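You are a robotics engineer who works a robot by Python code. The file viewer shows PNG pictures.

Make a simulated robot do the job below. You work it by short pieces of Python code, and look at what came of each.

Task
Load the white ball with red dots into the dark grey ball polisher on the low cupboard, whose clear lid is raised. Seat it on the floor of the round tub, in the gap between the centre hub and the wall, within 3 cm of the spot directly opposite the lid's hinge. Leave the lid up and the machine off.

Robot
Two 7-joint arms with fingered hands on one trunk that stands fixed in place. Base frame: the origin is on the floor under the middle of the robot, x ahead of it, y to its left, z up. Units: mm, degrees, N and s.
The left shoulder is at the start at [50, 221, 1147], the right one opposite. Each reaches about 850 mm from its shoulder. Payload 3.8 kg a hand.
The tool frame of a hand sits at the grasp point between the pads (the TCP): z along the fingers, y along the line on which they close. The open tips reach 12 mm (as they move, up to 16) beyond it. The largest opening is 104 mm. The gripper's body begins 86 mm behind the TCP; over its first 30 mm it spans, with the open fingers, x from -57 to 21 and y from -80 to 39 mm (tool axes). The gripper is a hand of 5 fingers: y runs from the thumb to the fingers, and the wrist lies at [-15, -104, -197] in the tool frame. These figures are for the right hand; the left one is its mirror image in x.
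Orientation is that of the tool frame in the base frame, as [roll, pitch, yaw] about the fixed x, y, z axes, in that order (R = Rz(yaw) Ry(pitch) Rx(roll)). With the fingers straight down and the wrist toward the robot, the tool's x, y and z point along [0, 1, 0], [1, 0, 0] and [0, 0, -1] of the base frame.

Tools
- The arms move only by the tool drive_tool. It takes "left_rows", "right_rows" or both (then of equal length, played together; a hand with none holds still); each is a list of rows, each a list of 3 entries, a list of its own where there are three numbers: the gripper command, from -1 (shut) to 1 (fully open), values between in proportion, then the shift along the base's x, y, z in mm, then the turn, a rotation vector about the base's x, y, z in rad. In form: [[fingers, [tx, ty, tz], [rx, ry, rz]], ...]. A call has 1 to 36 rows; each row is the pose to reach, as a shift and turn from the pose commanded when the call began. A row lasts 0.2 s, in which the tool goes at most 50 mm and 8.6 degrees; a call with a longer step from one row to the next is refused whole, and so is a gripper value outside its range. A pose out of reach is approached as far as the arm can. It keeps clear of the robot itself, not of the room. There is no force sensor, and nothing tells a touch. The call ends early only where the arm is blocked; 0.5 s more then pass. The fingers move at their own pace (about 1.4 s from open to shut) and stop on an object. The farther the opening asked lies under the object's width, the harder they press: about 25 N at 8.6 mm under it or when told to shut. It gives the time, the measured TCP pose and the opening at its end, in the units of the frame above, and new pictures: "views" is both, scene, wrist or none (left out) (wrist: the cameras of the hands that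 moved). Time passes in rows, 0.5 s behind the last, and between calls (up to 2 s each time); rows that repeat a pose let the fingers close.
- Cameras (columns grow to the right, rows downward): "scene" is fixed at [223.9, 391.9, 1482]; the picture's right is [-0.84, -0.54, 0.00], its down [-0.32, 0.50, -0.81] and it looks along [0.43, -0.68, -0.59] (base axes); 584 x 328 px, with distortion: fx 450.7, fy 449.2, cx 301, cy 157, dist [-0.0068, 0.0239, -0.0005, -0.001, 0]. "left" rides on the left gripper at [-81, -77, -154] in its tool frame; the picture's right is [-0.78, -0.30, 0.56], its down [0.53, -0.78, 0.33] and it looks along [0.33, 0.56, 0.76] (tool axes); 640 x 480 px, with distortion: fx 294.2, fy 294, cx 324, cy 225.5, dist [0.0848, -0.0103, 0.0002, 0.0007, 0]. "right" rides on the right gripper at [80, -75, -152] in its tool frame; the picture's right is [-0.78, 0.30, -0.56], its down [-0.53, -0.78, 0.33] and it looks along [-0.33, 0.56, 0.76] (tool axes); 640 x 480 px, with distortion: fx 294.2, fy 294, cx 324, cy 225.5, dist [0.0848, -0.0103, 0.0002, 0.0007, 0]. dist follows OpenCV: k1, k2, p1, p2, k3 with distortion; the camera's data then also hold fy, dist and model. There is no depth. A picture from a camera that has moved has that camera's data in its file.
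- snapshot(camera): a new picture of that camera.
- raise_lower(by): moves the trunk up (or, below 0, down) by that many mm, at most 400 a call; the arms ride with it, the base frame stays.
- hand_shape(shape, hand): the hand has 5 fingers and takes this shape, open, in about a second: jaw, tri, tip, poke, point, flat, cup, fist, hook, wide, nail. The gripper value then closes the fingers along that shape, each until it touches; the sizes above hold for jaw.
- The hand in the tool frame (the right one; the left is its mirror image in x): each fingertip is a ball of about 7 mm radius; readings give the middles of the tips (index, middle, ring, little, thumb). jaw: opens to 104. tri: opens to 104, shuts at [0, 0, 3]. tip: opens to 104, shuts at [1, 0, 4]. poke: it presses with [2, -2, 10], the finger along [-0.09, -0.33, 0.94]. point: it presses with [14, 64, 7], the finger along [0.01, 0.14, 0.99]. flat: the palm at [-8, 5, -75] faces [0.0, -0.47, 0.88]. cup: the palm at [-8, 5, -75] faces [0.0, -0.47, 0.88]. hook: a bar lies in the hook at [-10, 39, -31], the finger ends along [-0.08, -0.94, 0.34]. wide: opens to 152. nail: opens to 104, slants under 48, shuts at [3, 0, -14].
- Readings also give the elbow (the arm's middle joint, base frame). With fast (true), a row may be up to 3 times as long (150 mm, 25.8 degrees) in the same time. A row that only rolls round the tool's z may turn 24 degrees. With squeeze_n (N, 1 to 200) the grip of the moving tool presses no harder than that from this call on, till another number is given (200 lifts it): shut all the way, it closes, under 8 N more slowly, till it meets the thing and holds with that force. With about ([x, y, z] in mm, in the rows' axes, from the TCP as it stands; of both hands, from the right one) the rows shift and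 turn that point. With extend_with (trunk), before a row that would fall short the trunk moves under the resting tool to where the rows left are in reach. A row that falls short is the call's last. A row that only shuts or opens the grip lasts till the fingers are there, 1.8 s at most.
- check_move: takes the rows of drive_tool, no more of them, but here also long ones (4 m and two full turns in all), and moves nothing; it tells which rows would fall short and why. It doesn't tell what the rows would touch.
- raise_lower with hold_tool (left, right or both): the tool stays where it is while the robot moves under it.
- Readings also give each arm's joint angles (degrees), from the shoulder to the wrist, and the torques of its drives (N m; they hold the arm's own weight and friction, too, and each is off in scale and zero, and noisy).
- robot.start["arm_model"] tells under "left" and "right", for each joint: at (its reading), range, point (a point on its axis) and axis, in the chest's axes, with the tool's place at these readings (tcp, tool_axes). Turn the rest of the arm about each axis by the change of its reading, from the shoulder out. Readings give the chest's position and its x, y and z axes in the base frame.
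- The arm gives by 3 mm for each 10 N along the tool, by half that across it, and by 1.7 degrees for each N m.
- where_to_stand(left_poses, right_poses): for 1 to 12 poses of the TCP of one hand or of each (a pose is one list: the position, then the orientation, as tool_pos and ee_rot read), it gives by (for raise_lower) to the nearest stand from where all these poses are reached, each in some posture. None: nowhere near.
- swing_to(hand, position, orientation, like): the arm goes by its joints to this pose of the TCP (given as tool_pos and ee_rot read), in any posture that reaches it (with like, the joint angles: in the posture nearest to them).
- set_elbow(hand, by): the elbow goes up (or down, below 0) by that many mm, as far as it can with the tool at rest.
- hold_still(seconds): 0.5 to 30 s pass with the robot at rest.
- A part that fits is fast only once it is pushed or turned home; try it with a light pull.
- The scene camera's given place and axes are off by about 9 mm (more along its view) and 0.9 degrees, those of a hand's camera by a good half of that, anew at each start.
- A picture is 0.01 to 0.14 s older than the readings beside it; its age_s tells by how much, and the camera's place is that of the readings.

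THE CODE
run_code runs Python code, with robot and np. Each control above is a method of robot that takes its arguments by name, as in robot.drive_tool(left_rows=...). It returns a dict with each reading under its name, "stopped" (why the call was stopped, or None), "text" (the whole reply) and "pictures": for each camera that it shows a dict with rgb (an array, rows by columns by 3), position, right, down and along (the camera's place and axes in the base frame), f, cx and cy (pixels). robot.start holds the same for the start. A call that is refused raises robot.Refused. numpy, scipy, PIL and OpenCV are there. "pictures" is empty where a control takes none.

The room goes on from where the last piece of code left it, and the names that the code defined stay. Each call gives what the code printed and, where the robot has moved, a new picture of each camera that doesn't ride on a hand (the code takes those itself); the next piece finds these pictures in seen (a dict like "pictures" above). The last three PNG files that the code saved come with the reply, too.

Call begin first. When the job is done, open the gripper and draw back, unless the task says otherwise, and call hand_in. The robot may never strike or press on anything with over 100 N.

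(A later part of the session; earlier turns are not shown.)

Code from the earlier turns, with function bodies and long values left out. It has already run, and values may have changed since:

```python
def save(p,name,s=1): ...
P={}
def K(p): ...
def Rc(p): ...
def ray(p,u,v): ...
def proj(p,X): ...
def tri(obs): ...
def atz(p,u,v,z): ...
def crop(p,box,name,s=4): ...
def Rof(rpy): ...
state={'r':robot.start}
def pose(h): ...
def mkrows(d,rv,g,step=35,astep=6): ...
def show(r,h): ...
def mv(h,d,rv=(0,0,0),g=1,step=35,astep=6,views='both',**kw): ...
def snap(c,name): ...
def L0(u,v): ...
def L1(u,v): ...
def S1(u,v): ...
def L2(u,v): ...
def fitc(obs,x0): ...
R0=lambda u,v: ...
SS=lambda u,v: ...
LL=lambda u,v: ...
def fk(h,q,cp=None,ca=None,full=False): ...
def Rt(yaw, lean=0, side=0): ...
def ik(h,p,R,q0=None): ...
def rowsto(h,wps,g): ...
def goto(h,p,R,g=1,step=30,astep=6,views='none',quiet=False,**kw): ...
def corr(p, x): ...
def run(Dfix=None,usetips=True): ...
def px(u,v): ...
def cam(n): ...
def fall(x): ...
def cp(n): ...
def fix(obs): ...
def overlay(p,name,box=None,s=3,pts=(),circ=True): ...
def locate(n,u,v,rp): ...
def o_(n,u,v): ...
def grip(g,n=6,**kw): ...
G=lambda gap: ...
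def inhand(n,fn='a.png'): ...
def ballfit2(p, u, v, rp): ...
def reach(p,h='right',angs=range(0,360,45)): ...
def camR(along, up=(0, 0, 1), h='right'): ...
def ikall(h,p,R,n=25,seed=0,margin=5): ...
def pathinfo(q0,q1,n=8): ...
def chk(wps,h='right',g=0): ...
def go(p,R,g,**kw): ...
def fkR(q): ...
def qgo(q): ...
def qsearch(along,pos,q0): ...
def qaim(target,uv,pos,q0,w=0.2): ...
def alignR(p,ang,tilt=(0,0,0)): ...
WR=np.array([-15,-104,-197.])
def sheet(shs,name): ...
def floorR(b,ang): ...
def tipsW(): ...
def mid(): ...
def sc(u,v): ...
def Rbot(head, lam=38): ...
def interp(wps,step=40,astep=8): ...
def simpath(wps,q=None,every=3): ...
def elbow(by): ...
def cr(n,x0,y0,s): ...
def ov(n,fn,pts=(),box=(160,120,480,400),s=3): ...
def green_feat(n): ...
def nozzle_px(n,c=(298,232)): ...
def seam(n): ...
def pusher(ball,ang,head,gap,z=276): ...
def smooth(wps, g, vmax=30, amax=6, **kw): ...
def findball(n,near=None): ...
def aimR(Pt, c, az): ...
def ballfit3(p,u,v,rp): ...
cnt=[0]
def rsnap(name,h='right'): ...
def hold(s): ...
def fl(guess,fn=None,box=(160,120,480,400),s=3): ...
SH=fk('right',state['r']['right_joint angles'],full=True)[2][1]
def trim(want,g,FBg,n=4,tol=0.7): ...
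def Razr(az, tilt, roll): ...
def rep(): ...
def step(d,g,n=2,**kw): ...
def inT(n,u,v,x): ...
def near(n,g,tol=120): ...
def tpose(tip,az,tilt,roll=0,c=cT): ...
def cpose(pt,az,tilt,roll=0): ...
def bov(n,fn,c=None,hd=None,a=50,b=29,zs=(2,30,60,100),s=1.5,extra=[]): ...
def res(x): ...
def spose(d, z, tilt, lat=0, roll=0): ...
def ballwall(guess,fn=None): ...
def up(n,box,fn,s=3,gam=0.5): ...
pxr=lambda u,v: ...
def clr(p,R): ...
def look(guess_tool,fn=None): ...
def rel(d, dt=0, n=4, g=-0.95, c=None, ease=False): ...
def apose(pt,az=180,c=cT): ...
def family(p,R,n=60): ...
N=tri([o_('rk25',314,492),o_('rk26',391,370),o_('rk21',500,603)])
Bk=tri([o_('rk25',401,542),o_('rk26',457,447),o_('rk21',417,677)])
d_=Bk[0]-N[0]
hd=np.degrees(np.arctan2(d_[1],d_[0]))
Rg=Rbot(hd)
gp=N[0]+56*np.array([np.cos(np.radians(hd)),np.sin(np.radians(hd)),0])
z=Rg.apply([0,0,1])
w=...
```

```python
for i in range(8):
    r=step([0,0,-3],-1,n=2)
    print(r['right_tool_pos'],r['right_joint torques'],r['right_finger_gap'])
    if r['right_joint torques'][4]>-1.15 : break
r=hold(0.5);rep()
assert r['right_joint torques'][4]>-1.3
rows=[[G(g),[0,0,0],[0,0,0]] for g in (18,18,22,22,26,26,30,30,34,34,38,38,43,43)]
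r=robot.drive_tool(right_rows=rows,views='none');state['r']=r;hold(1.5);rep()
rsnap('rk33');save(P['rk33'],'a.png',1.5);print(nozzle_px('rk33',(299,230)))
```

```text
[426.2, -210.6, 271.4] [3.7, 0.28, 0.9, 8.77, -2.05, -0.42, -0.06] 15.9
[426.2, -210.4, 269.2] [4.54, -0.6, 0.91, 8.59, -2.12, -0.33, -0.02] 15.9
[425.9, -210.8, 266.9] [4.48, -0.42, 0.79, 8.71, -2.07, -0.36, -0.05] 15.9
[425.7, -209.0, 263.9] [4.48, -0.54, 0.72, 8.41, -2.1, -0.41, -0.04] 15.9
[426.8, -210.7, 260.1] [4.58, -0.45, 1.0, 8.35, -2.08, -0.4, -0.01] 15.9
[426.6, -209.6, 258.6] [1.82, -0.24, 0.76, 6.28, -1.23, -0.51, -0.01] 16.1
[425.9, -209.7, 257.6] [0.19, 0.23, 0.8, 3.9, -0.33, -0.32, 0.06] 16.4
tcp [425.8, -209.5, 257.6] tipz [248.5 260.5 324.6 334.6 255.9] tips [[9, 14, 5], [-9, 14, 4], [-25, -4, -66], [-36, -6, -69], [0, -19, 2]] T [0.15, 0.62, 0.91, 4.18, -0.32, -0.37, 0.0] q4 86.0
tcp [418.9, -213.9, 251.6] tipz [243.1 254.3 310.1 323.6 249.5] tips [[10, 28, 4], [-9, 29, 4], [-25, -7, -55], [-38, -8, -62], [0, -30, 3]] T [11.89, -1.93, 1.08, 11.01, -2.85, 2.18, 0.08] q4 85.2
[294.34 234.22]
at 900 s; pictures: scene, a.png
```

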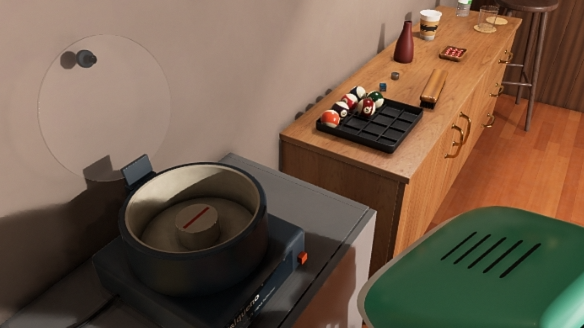

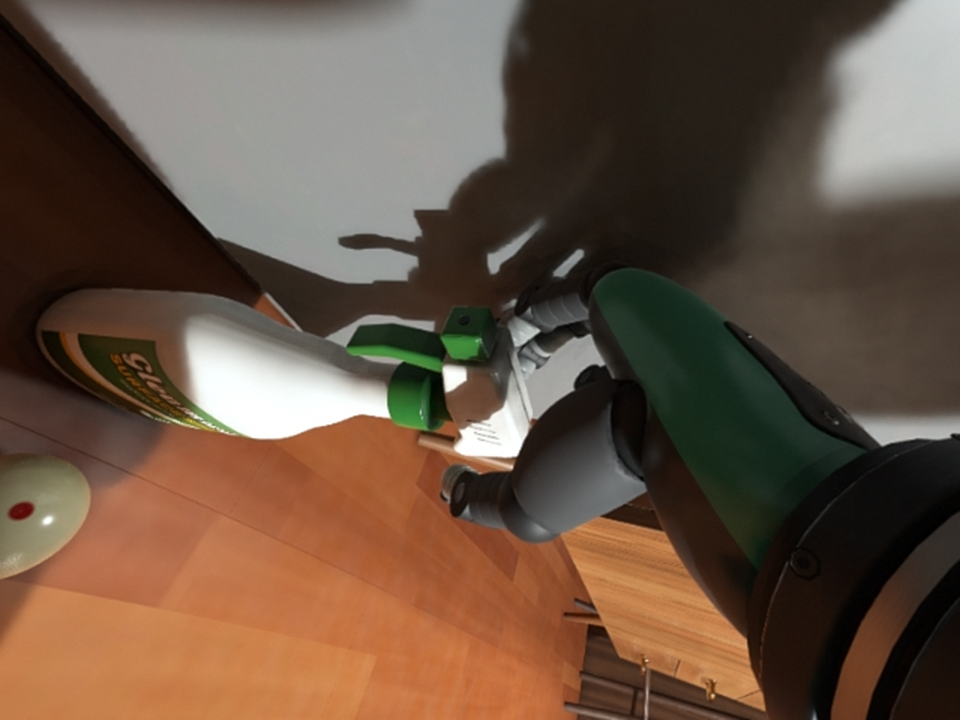

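```python
r=step([-4,0,1],G(35),3);hold(0.5);rep();print(state['r']['right_ee_rot'])
rsnap('rk34');save(P['rk34'],'a.png',1.5);print(nozzle_px('rk34',(304,222)))
```

```text
tcp [420.6, -211.2, 255.0] tipz [246.3 257.1 313.5 326.1 252.5] tips [[10, 25, 3], [-9, 25, 4], [-25, -7, -55], [-36, -9, -62], [0, -26, 3]] T [3.78, 0.2, 0.96, 6.88, -1.36, 0.06, 0.09] q4 85.9
[179.9, 38.1, 89.7]
[303.53 219.12]
at 902 s; pictures: scene, a.png
```

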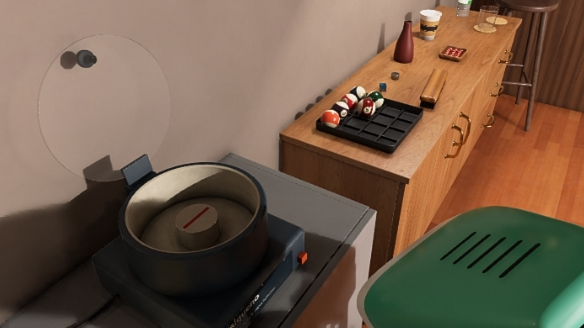

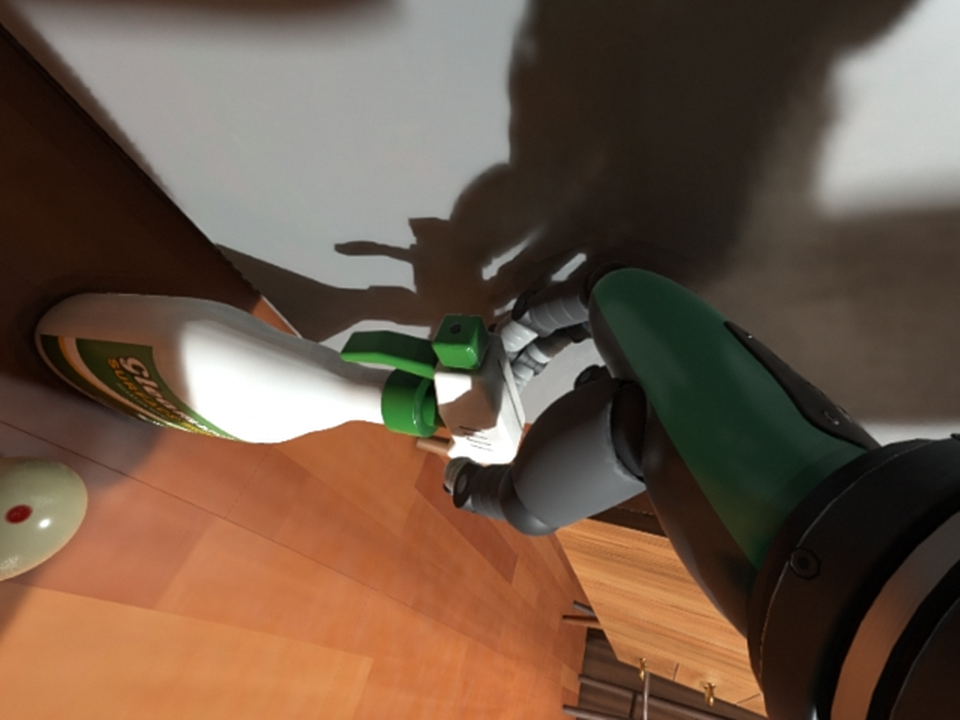

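```python
step([-1,4,18],G(35),6);step([-3,8,24],G(35),5);rep();step([-25,10,25],G(35),4);hold(1)
rsnap('rk35');save(P['rk35'],'a.png',1.5)
smooth([([350,-230,360],Rbot(-45))],G(35),vmax=15,amax=4);hold(0.5);rsnap('rk36');save(P['rk36'],'b.png',1.5)
```

```text
tcp [418.4, -198.1, 296.7] tipz [288.  298.9 355.3 367.9 294.2] tips [[10, 25, 3], [-9, 25, 4], [-25, -7, -55], [-36, -9, -62], [0, -26, 3]] T [1.48, -0.5, 0.34, 6.21, -0.99, -0.2, 0.01] q4 96.4
910.4 None [349.1, -229.6, 359.4] [179.9, 38.1, 134.8] gap 33.8 q [-6.3, 57.3, -40.2, 123.0, -55.9, -45.5, 45.4] elbow [65.3, -455.6, 720.2] chest [118.7, -0.4, 891.0]
at 911 s; pictures: scene, a.png, b.png
```

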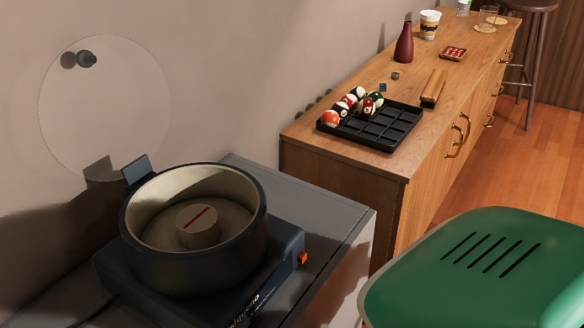

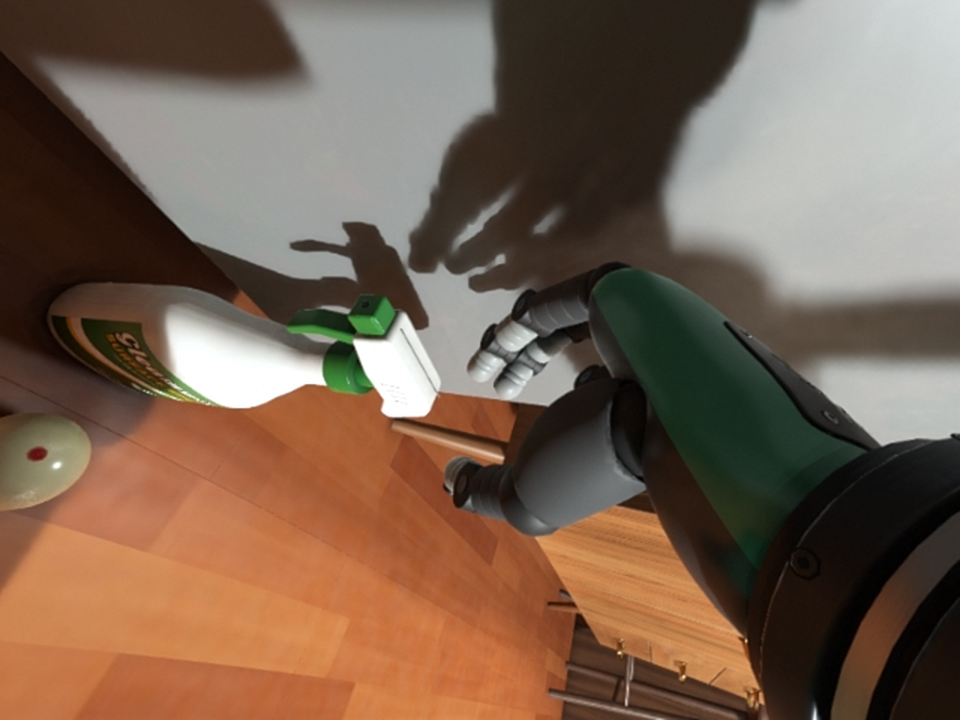

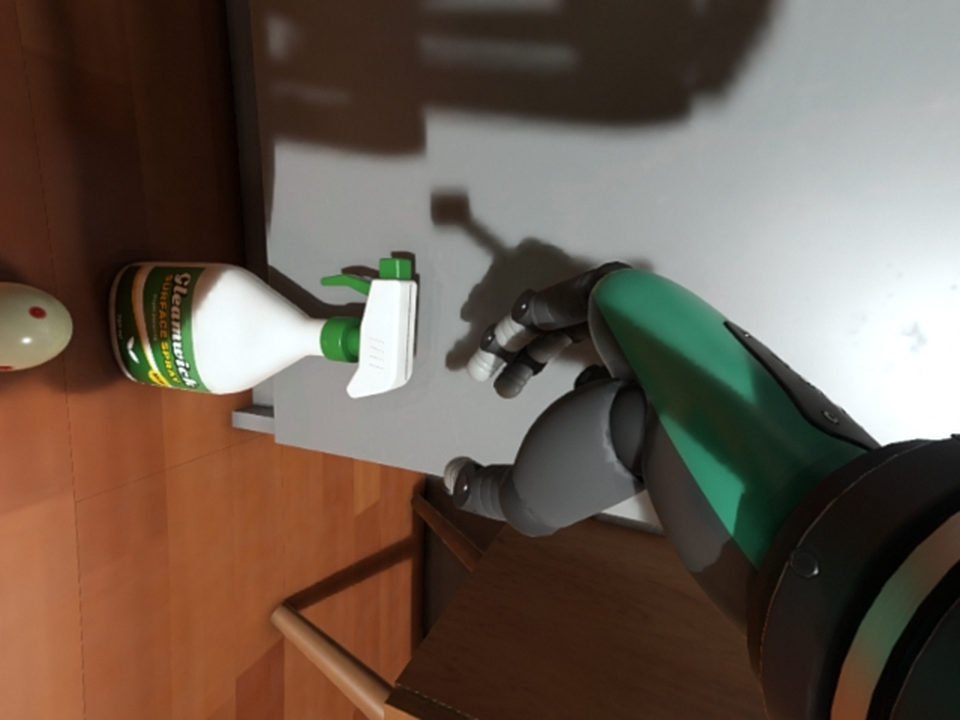

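```python
N=tri([o_('rk34',455,329),o_('rk35',366,305),o_('rk36',391,259)]);Bk=tri([o_('rk35',439,391),o_('rk36',413,386)]);print(N,Bk)
d_=Bk[0]-N[0];hd=np.degrees(np.arctan2(d_[1],d_[0]));print(hd,N[0]+60*d_/np.linalg.norm(d_))
r=robot.hand_shape(shape='cup',hand='right');state['r']=r;grip(-0.95,8)
cV2=np.array([0.,64,7.])
w=[cpose([320,-290,300],180,58),cpose([300,-290,150],180,56),cpose([290,-215,90],180,48),cpose([285,-207,24],180,46),cpose([330,-210,16],180,52),cpose([367,-213,11],180,53.5),cpose([385,-213,22],180,60),cpose([402,-213,40],180,71),cpose([414,-213,45],180,74)]
for x in w: wv=x[0]+x[1].apply(WR);print(wv.round(),round(np.linalg.norm(wv-SH)),round(np.linalg.norm(wv[:2]-[100,-180])))
print(chk(w));simpath(w,every=3)
```

```text
(array([ 427.45115857, -157.09321924,  256.96506241]), [0.8, 1.1, 0.5]) (array([ 434.13628296, -244.69216219,  266.01717797]), [2.9, 2.9])
-85.63592436383497 [ 431.99274615 -216.60419432  263.11468254]
None [349.2, -229.5, 359.3] 1.3 [[14.0, 57.6, -1.1], [-8.3, 63.8, 7.7], [-33.0, 56.5, 2.2], [-55.5, 41.5, -15.9], [54.2, 40.1, -34.7]]
[ 236. -275.  551.] 334 166
[ 225. -275.  403.] 475 157
[ 251. -200.  351.] 527 152
[ 255. -192.  287.] 592 155
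[ 273. -195.  274.] 608 173
[ 303. -198.  267.] 621 204
[ 292. -198.  269.] 616 193
[ 264. -198.  265.] 614 165
[ 264. -198.  263.] 617 165
right hand would fall short: row 4 (row 4: the arm would meet the robot's body; short by 41.0 mm and 1.0 degrees; another posture of the arm reaches the last pose; with extend_with the robot looks for a place from which the rows are in reach)
False
[ 343. -290.  320.] [ 24  71 -68 118  -9 -46 -90] 0.0 elbow [ 150. -489.  749.] wrist [ 236. -276.  513.] cam [ 257. -372.  465.]
[ 330. -290.  207.] [ 25  54 -70  92 -15 -35 -89] 0.0 elbow [ 144. -441.  677.] wrist [ 230. -274.  406.] cam [ 250. -369.  356.]
[ 328. -215.  142.] [  32   37  -76   75   -1  -37 -100] 0.0 elbow [ 166. -374.  621.] wrist [ 246. -203.  351.] cam [ 259. -298.  299.]
[ 364. -210.   71.] [ 37  15 -73  35 -13 -18 -94] 0.0 elbow [ 193. -270.  584.] wrist [ 275. -192.  275.] cam [ 293. -287.  223.]
[ 414. -213.   92.] [ 38  12 -71  29 -59 -19 -51] 0.0 elbow [ 199. -255.  583.] wrist [ 283. -194.  270.] cam [ 311. -289.  223.]
[ 425. -213.  108.] [ 38  11 -78  25 -74 -28 -31] 0.0 elbow [ 196. -249.  582.] wrist [ 260. -201.  262.] cam [ 295. -296.  222.]
at 916 s; pictures: scene
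```

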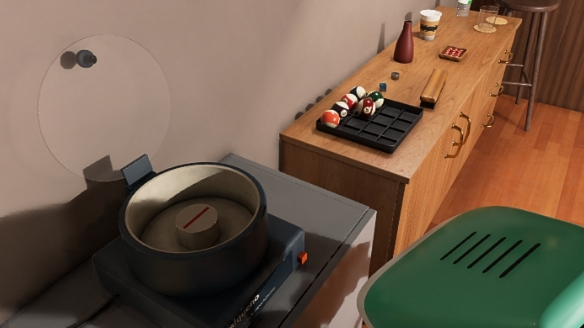

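```python
for t0,x0 in ((40,290),(35,290),(30,292)):
    w=[cpose([320,-290,300],180,55),cpose([305,-270,170],180,45),cpose([x0+2,-208,90],180,t0),cpose([x0,-207,24],180,t0),cpose([330,-210,18],180,46),cpose([360,-213,12],180,53),cpose([367,-213,11],180,53.5),cpose([385,-213,22],180,60),cpose([402,-213,40],180,71),cpose([414,-213,45],180,74)]
    print(t0,chk(w))
```

```text
40 True
35 True
30 True
at 916 s; pictures: scene
```

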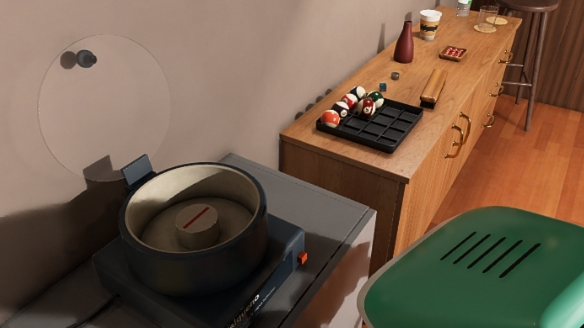

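```python
smooth([cpose([320,-290,300],180,55)],-0.95,vmax=20,amax=4)
smooth([cpose([305,-270,170],180,45),cpose([290,-208,85],180,37)],-0.95,vmax=16,amax=4);hold(0.5)
BC=np.array([430.,-216,0]);BH=-88
X=fl([333,-206,28.6]);bov(f'rf{cnt[0]}','a.png',a=54,b=30,zs=(8,80))
```

```text
923.7 None [352.0, -288.6, 357.3] [-125.4, 0.2, -90.0] gap 1.3 q [26.4, 77.0, -66.9, 126.5, 0.7, -48.4, -95.4] elbow [157.2, -499.2, 776.9] chest [118.7, -0.4, 891.0]
927.7 None [336.3, -209.3, 127.6] [-142.6, -0.2, -89.9] gap 1.3 q [37.8, 33.3, -75.6, 70.0, 21.8, -41.3, -119.3] elbow [192.1, -358.1, 614.3] chest [118.7, -0.3, 891.0]
rf47 by size [ 335.3 -206.7   34. ] tool [-3.7 59.8 73.7] | on floor [ 335.9 -205.    28.6] tool [-5.5 62.6 78.3] inl 132 137 px [302.2 239.4]
at 928 s; pictures: scene, a.png
```

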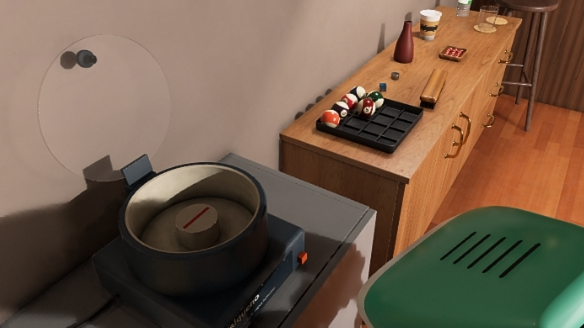

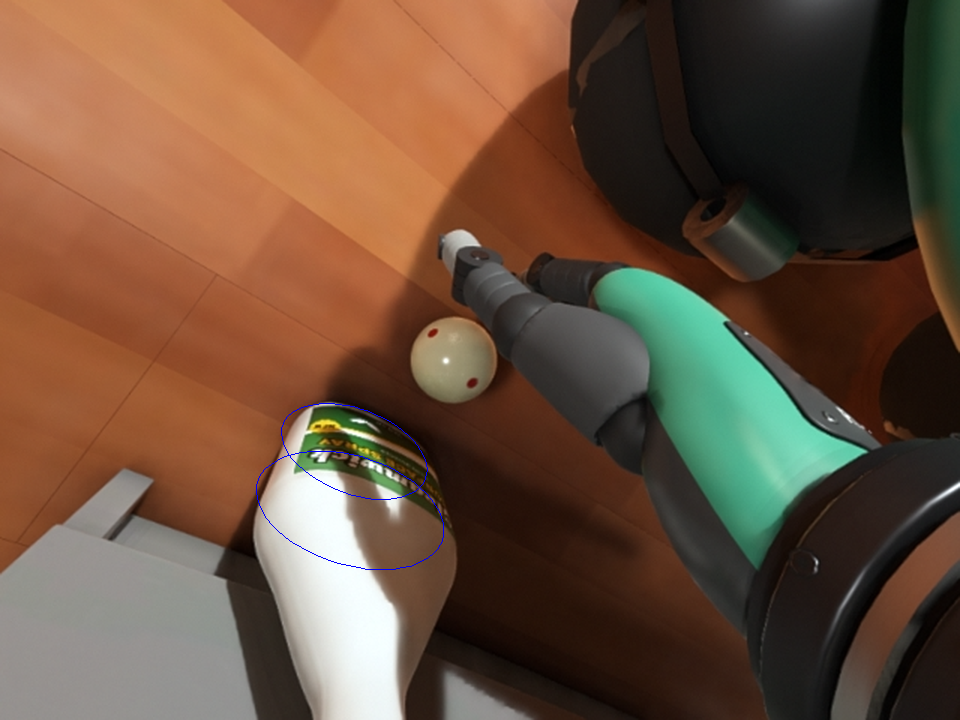

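```python
BC=np.array([430.,-211.5,0]);BH=-89
smooth([cpose([290,-205,24],180,37)],-0.95,vmax=10);hold(0.5);X=fl([336,-205,28.6])
smooth([cpose([303,-206,22],180,40),cpose([333,-210.5,17],180,47)],-0.95,vmax=2.5,amax=0.8);hold(1.5)
X=fl([369,-211,28.6]);bov(f'rf{cnt[0]}','a.png',a=54,b=30,zs=(8,80));rep()
```

```text
930.4 None [336.6, -204.2, 69.5] [-143.2, -0.2, -90.1] gap 1.3 q [40.4, 18.6, -77.4, 42.0, 28.9, -29.2, -128.2] elbow [205.9, -285.2, 589.9] chest [118.7, -0.3, 891.0]
rf48 by size [ 333.7 -207.6   33.5] tool [ 1.9 24.5 27.2] | on floor [ 334.3 -205.7   28.6] tool [ 0.  27.  31.5] inl 115 118 px [311.2 254.1]
934.8 None [371.3, -210.0, 67.8] [-133.1, 0.3, -90.0] gap 1.3 q [39.4, 15.4, -73.4, 34.8, 9.4, -19.6, -114.8] elbow [202.7, -272.8, 585.7] chest [118.7, -0.3, 891.0]
rf49 by size [ 370.2 -214.5   33.8] tool [ 3.2 26.8 22.6] | on floor [ 371.7 -212.4   28.6] tool [ 1.2 29.6 27.2] inl 97 106 px [313.9 249.3]
tcp [371.5, -210.2, 67.9] tipz [26.5 16.1 25.3 48.7 62.1] tips [[14, 58, -1], [-8, 64, 8], [-33, 56, 2], [-56, 42, -16], [54, 40, -35]] T [3.87, 1.47, 1.22, 1.7, -0.18, -0.02, 0.06] q4 34.8
at 936 s; pictures: scene, a.png
```

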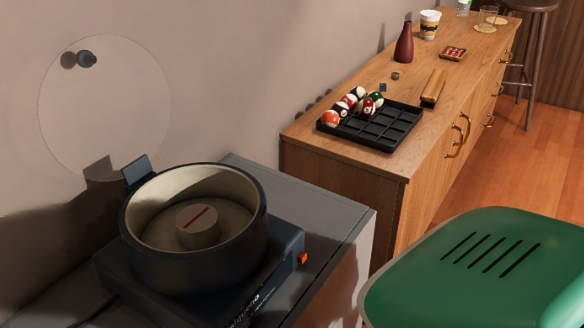

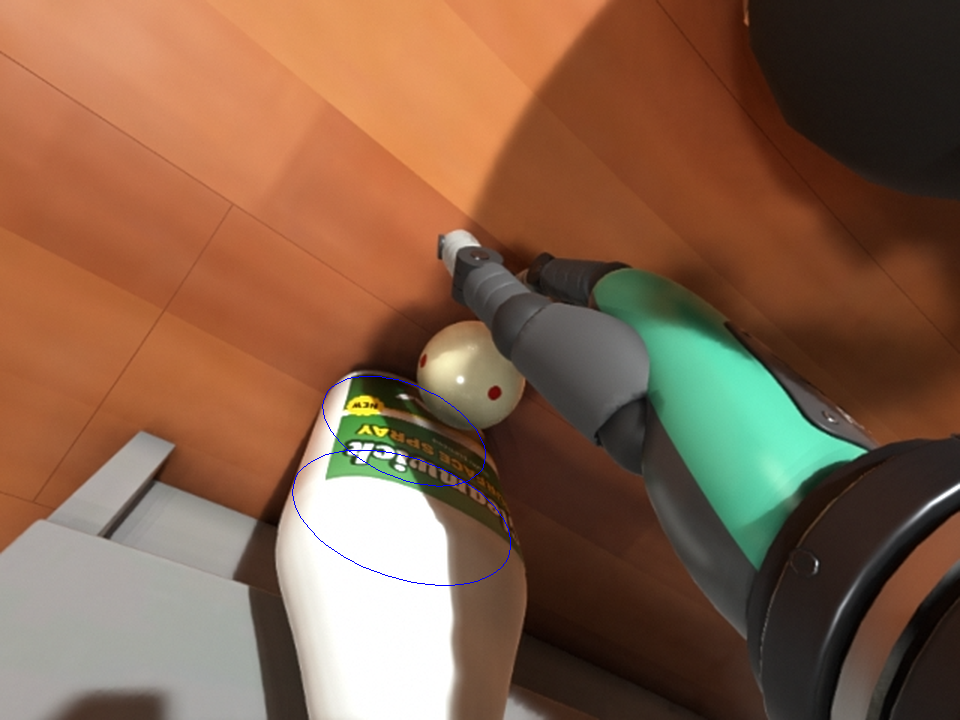

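```python
def look(guess_tool,fn=None):
    cnt[0]+=1;n=f'rf{cnt[0]}';rsnap(n);p=cp(n);tp,tR=P[n]['tool'];g=tp+tR.apply(guess_tool)
    uv=proj(p,g)[0];rp=294*28.6/np.dot(g-p['position'],p['along'])
    b,k,m=ballfit3(p,uv[0],uv[1],rp);o,d=ray(p,b[0],b[1]);X=o+d*28.6/np.sin(b[2]);bt=tR.inv().apply(X-tp)
    print(n,'ball',X.round(1),'tool',bt.round(1),'px',b[:2].round(1),k,m,'tip',tipsW()[1].round(1),'T',state['r']['right_joint torques'],'rot',state['r']['right_ee_rot'],'q',np.round(state['r']['right_joint angles'][3:]))
    if fn: bov(n,fn,a=54,b=30,zs=(8,80))
    return bt if k>45 else None
uu=np.array([1.,0,0]);hv=np.array([0,1.,0])
smooth([cpose([340,-211,12],180,52)],-0.95,vmax=1.5,amax=0.8);hold(0.5);bt=look([1,29,20],'a.png')
for fn in ('b.png','c.png'):
    rel([6,0,-0.5],0.5,n=6);hold(0.5);bt=look(bt,fn)
    if bt is None: break
```

```text
938.8 None [375.2, -211.0, 66.5] [-128.1, 0.2, -89.9] gap 2.2 q [36.8, 12.3, -66.3, 30.0, -11.8, -15.4, -101.8] elbow [193.2, -256.3, 583.8] chest [118.7, -0.3, 891.0]
rf50 ball [ 369.7 -211.1   32.3] tool [-1.5 28.9 17.1] px [323.3 248.3] 92 94 tip [ 341.2 -201.1   12.4] T [4.91, 1.06, 1.39, 1.76, -0.27, 0.09, -0.05] rot [-128.1, 0.2, -89.9] q [  30.  -12.  -15. -102.]
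rf51 ball [ 374.7 -211.4   34.1] tool [-1.2 28.5 16.5] px [323.3 248.4] 83 94 tip [ 346.  -201.9   12.6] T [5.23, 1.03, 1.41, 2.07, -0.38, 0.05, 0.01] rot [-127.7, -0.1, -89.8] q [  27.  -14.  -14. -100.]
rf52 ball [ 381.6 -211.9   32.7] tool [ 0.1 28.2 16.4] px [321.9 247.9] 86 95 tip [ 353.1 -202.1   11.5] T [5.07, 1.1, 1.08, 1.97, -0.35, 0.08, -0.05] rot [-127.0, -0.2, -89.9] q [ 24. -17. -13. -99.]
at 944 s; pictures: scene, a.png, b.png, c.png
```

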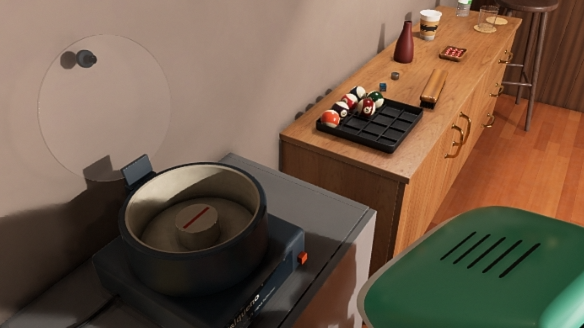

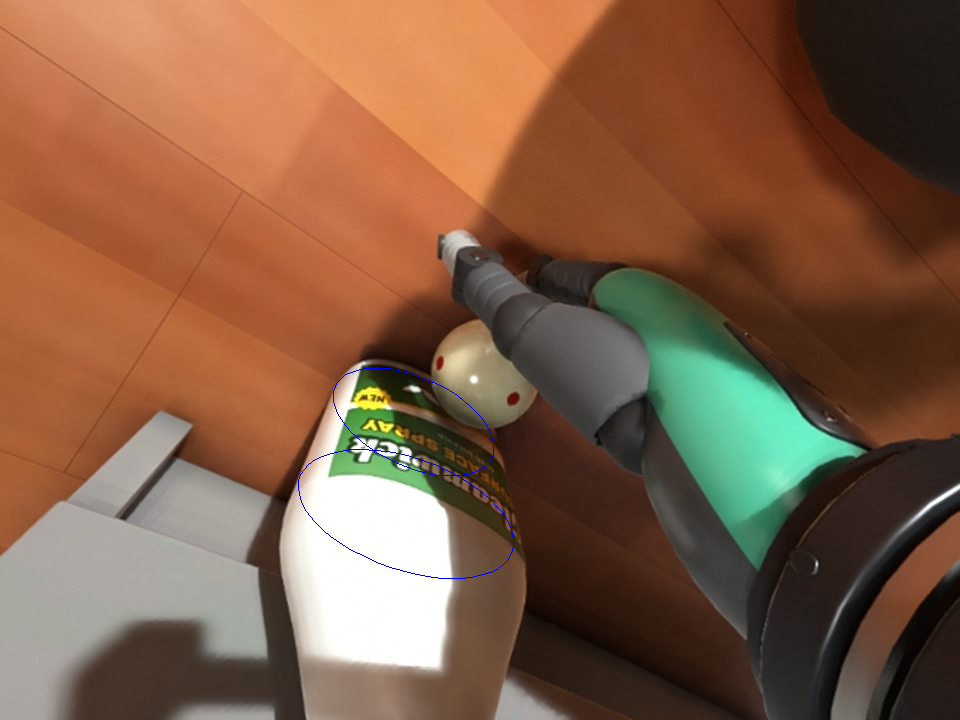

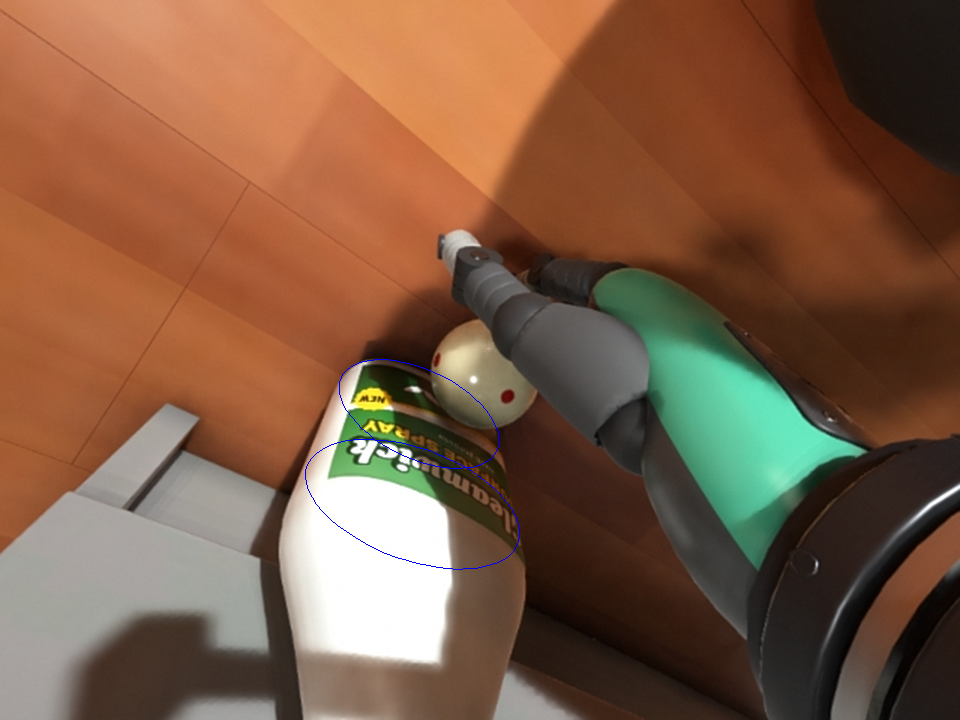

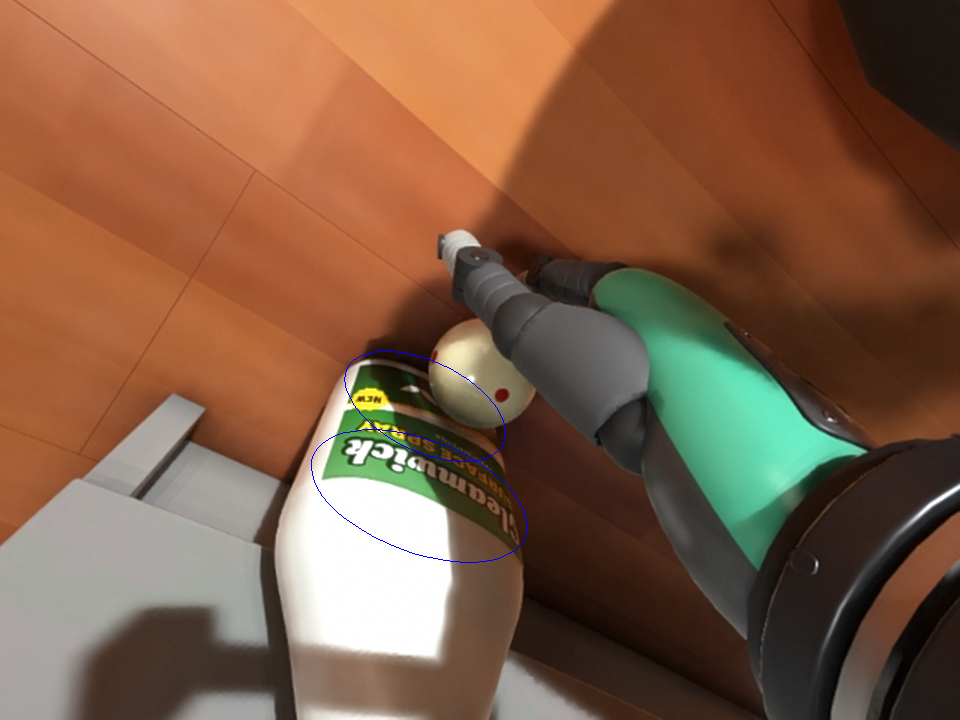

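```python
for fn in ('a.png','b.png','c.png'):
    rel([4,0,0],0.2,n=5);hold(0.5);bt=look(bt,fn)
    if bt is None or state['r']['right_joint torques'][0]>7.5: break
```

```text
rf53 ball [ 385.6 -209.    34.1] tool [-2.8 28.9 15.8] px [325.5 248.8] 89 92 tip [ 355.6 -201.9    9.8] T [5.7, 0.82, 1.15, 1.94, -0.33, 0.05, 0.0] rot [-127.0, 0.1, -89.8] q [ 23. -18. -12. -98.]
rf54 ball [ 388.  -212.6   34.1] tool [-1.1 28.6 15.6] px [323.8 247.9] 84 93 tip [ 359.1 -201.5    9.2] T [5.98, 0.51, 1.24, 2.08, -0.33, 0.08, -0.03] rot [-127.0, 0.1, -89.8] q [  23.  -16.  -12. -100.]
rf55 ball [ 392.6 -212.4   34.1] tool [-1.1 28.6 16.5] px [323.1 248.2] 85 94 tip [ 363.4 -201.8   11.1] T [5.76, 1.23, 1.23, 1.87, -0.34, 0.01, 0.01] rot [-126.3, 0.0, -89.9] q [ 22. -19. -12. -98.]
at 950 s; pictures: scene, a.png, b.png, c.png
```

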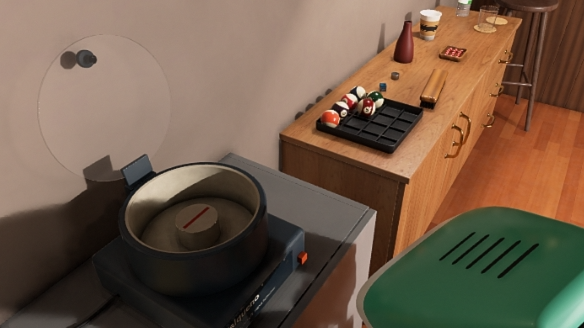

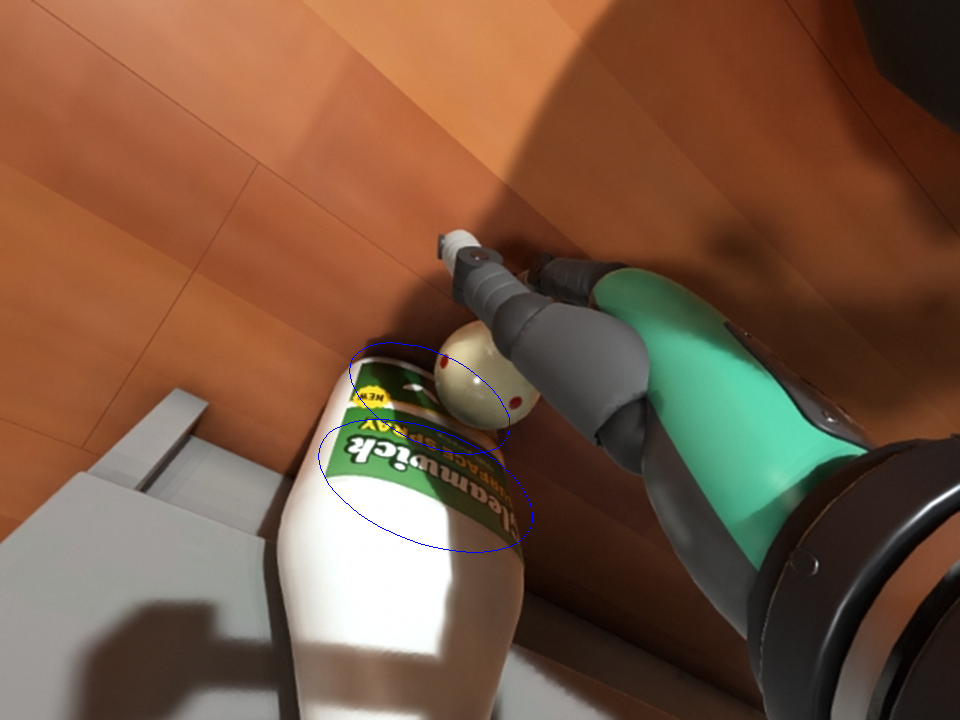

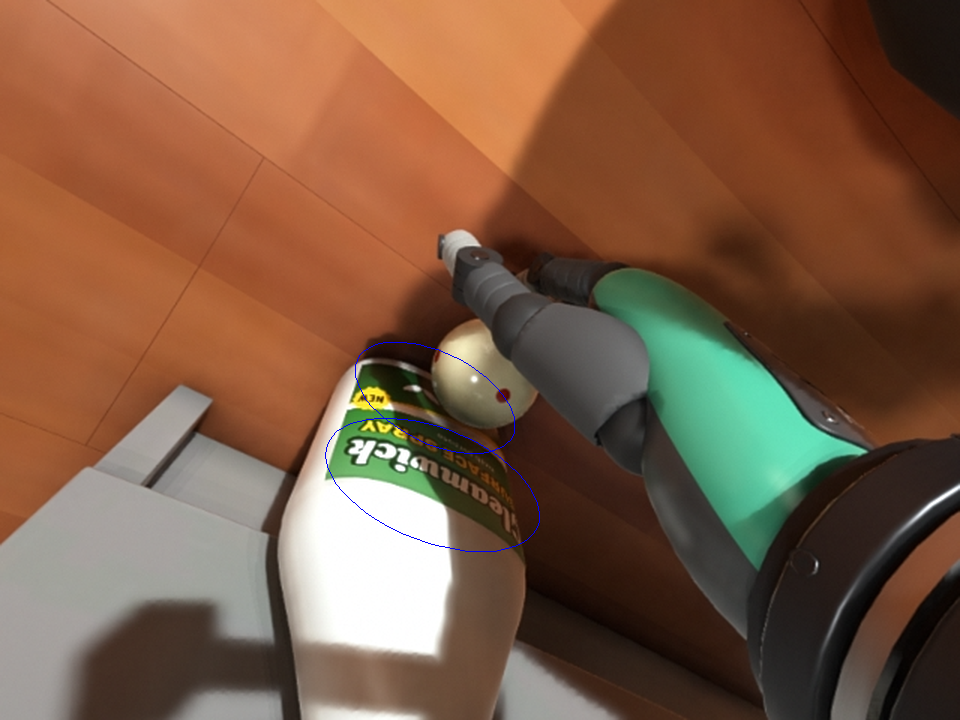

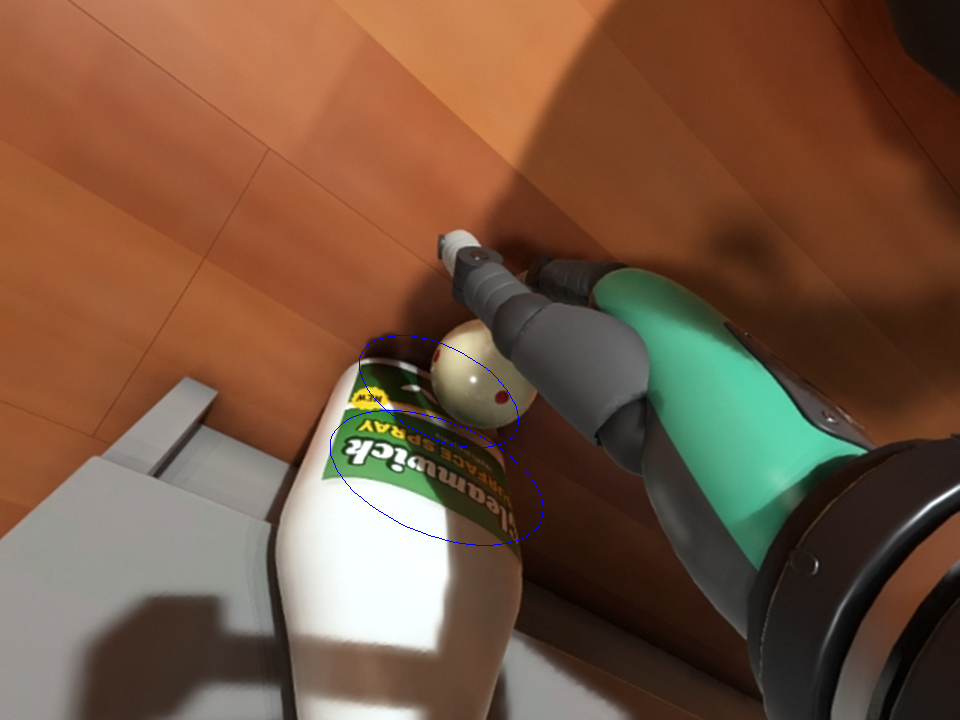

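```python
for fn in ('a.png','b.png','c.png'):
    rel([3,0,0],0.3,n=5);hold(0.5);bt=look(bt,fn)
    if bt is None or state['r']['right_joint torques'][0]>8: break
```

```text
rf56 ball [ 395.5 -210.4   35.7] tool [-1.1 28.5 16.6] px [323.  248.3] 82 95 tip [ 366.6 -202.5    9.7] T [5.32, 1.12, 1.15, 1.79, -0.33, 0.01, 0.01] rot [-126.3, 0.0, -89.9] q [ 21. -18. -12. -98.]
rf57 ball [ 395.1 -211.8   34.5] tool [-1.7 28.5 14.5] px [325.2 248. ] 79 93 tip [ 367.8 -201.8    9.9] T [8.28, 0.05, 1.06, 2.3, -0.38, 0.07, -0.08] rot [-126.0, -0.3, -89.7] q [ 19. -22. -10. -96.]
at 954 s; pictures: scene, a.png, b.png
```

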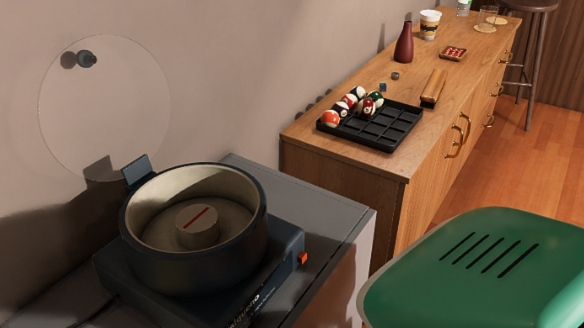

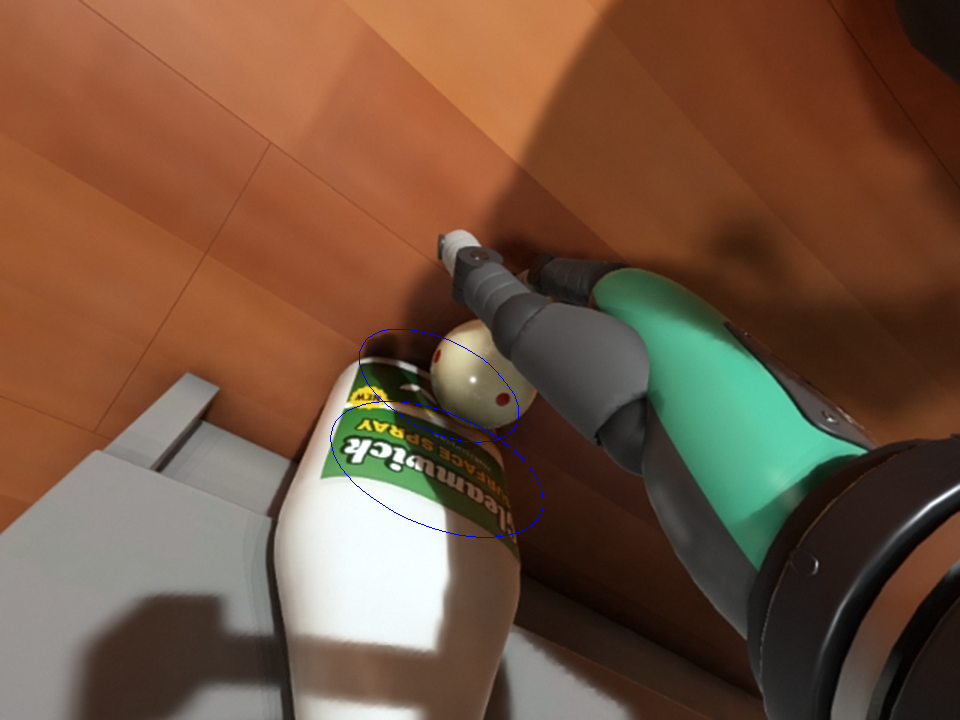

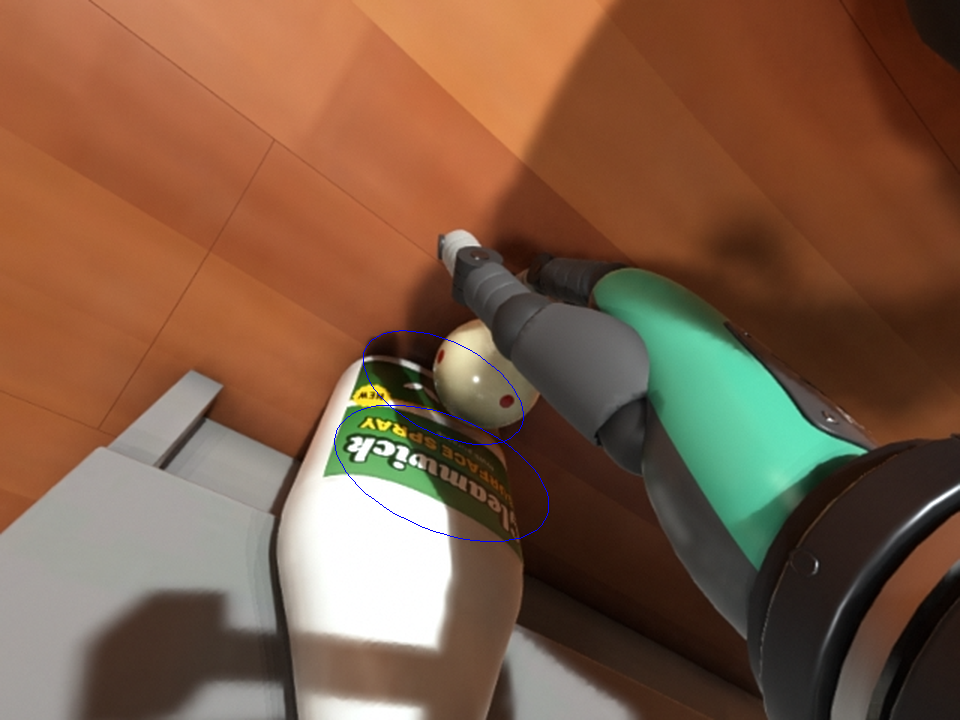

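```python
for fn in ('a.png','b.png'):
    rel([2,0,0],0.2,n=5);hold(0.5);bt=look(bt,fn)
    if bt is None or state['r']['right_joint torques'][0]>9.5: break
```

```text
rf58 ball [ 396.8 -192.5   40.7] tool [-18.9  24.8   8.4] px [345.4 261.1] 68 83 tip [ 373.6 -201.3   12.5] T [6.08, 1.26, 1.09, 1.84, -0.24, -0.09, 0.03] rot [-125.6, -0.1, -89.8] q [ 18. -24. -10. -95.]
rf59 ball [ 396.  -192.8   44.7] tool [-18.8  23.9   5.5] px [347.2 261.1] 74 82 tip [ 375.8 -200.7   11.5] T [5.94, 1.08, 0.78, 1.63, -0.25, -0.1, 0.03] rot [-125.7, -0.1, -89.8] q [ 15. -28.  -8. -93.]
at 959 s; pictures: scene, a.png, b.png
```

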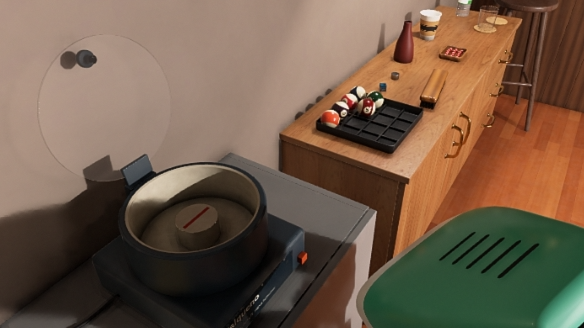

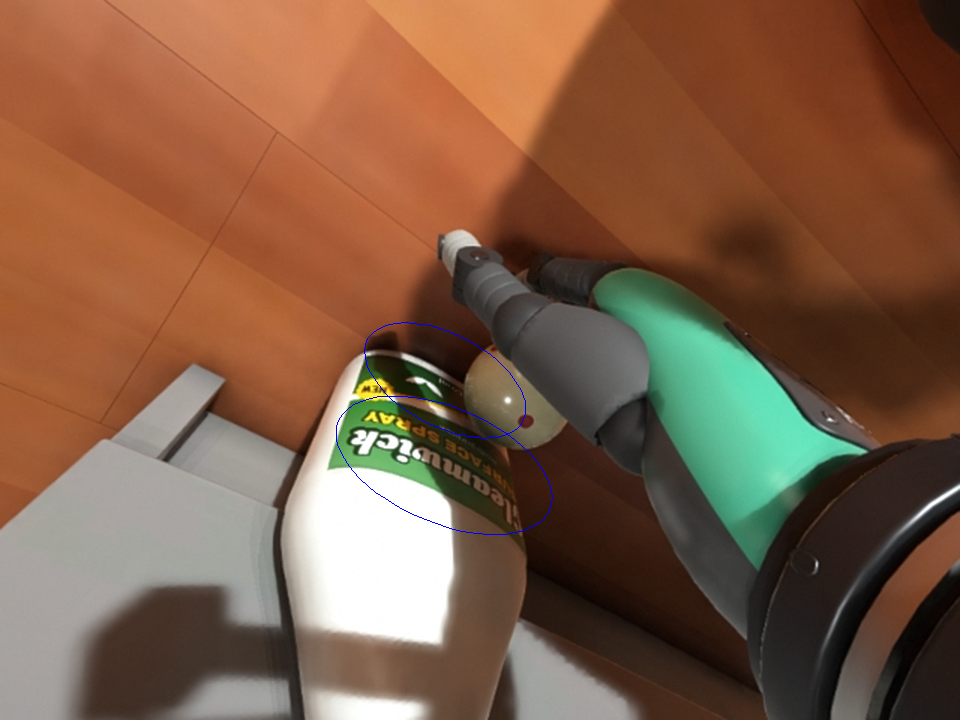

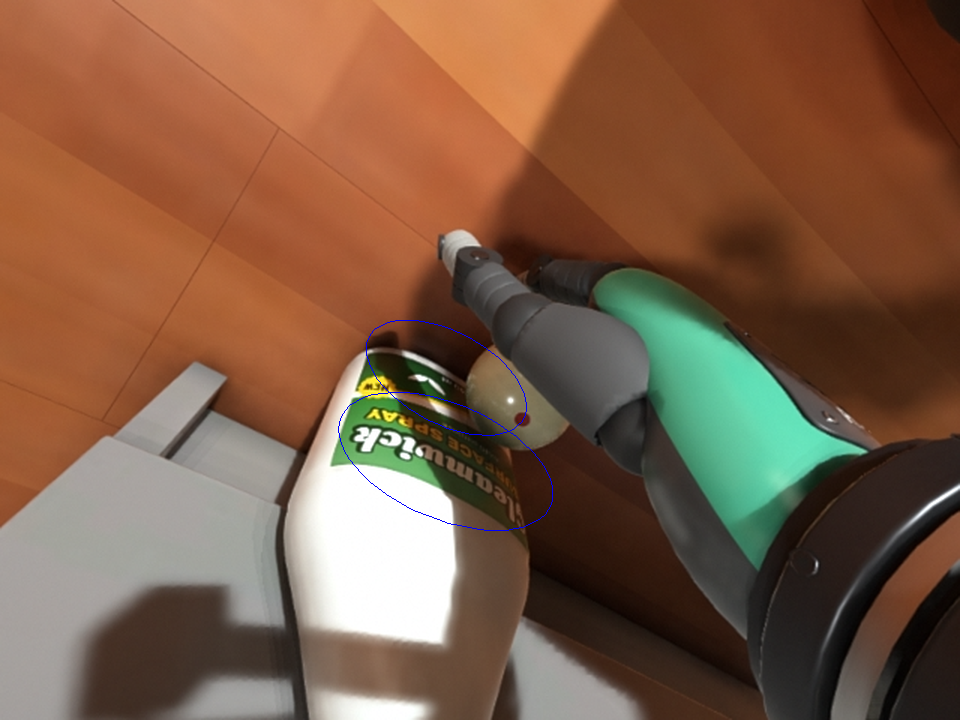

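```python
def pred(bt,d,dt): return bt+np.array([0,-0.5*d[0]*0.6,-d[0]*1.1+0.3*dt])
for (d,dt),fn in zip([([5,-8,4],2),([6,-7,7],4)],('a.png','b.png')):
    rel(d,dt,n=10,ease=True);hold(0.5);bt=look(pred(bt,d,dt),fn)
    if bt is None: break
```

```text
rf60 ball [ 395.3 -213.8   50.3] tool [-8.3 25.2 -0.2] px [341.9 250.8] 56 69 tip [ 380.1 -210.6   13.6] T [5.63, 0.32, 0.73, 1.98, -0.17, -0.09, -0.05] rot [-123.2, -0.2, -89.8] q [ 20. -38. -10. -86.]
rf61 ball [ 396.  -220.2   61.5] tool [-7.7 25.2 -4.3] px [344.8 248.9] 56 74 tip [ 385.7 -217.9   22.2] T [4.6, 1.21, 0.97, 2.25, -0.27, -0.23, 0.02] rot [-119.2, 0.0, -89.6] q [ 28. -53. -11. -76.]
at 965 s; pictures: scene, a.png, b.png
```

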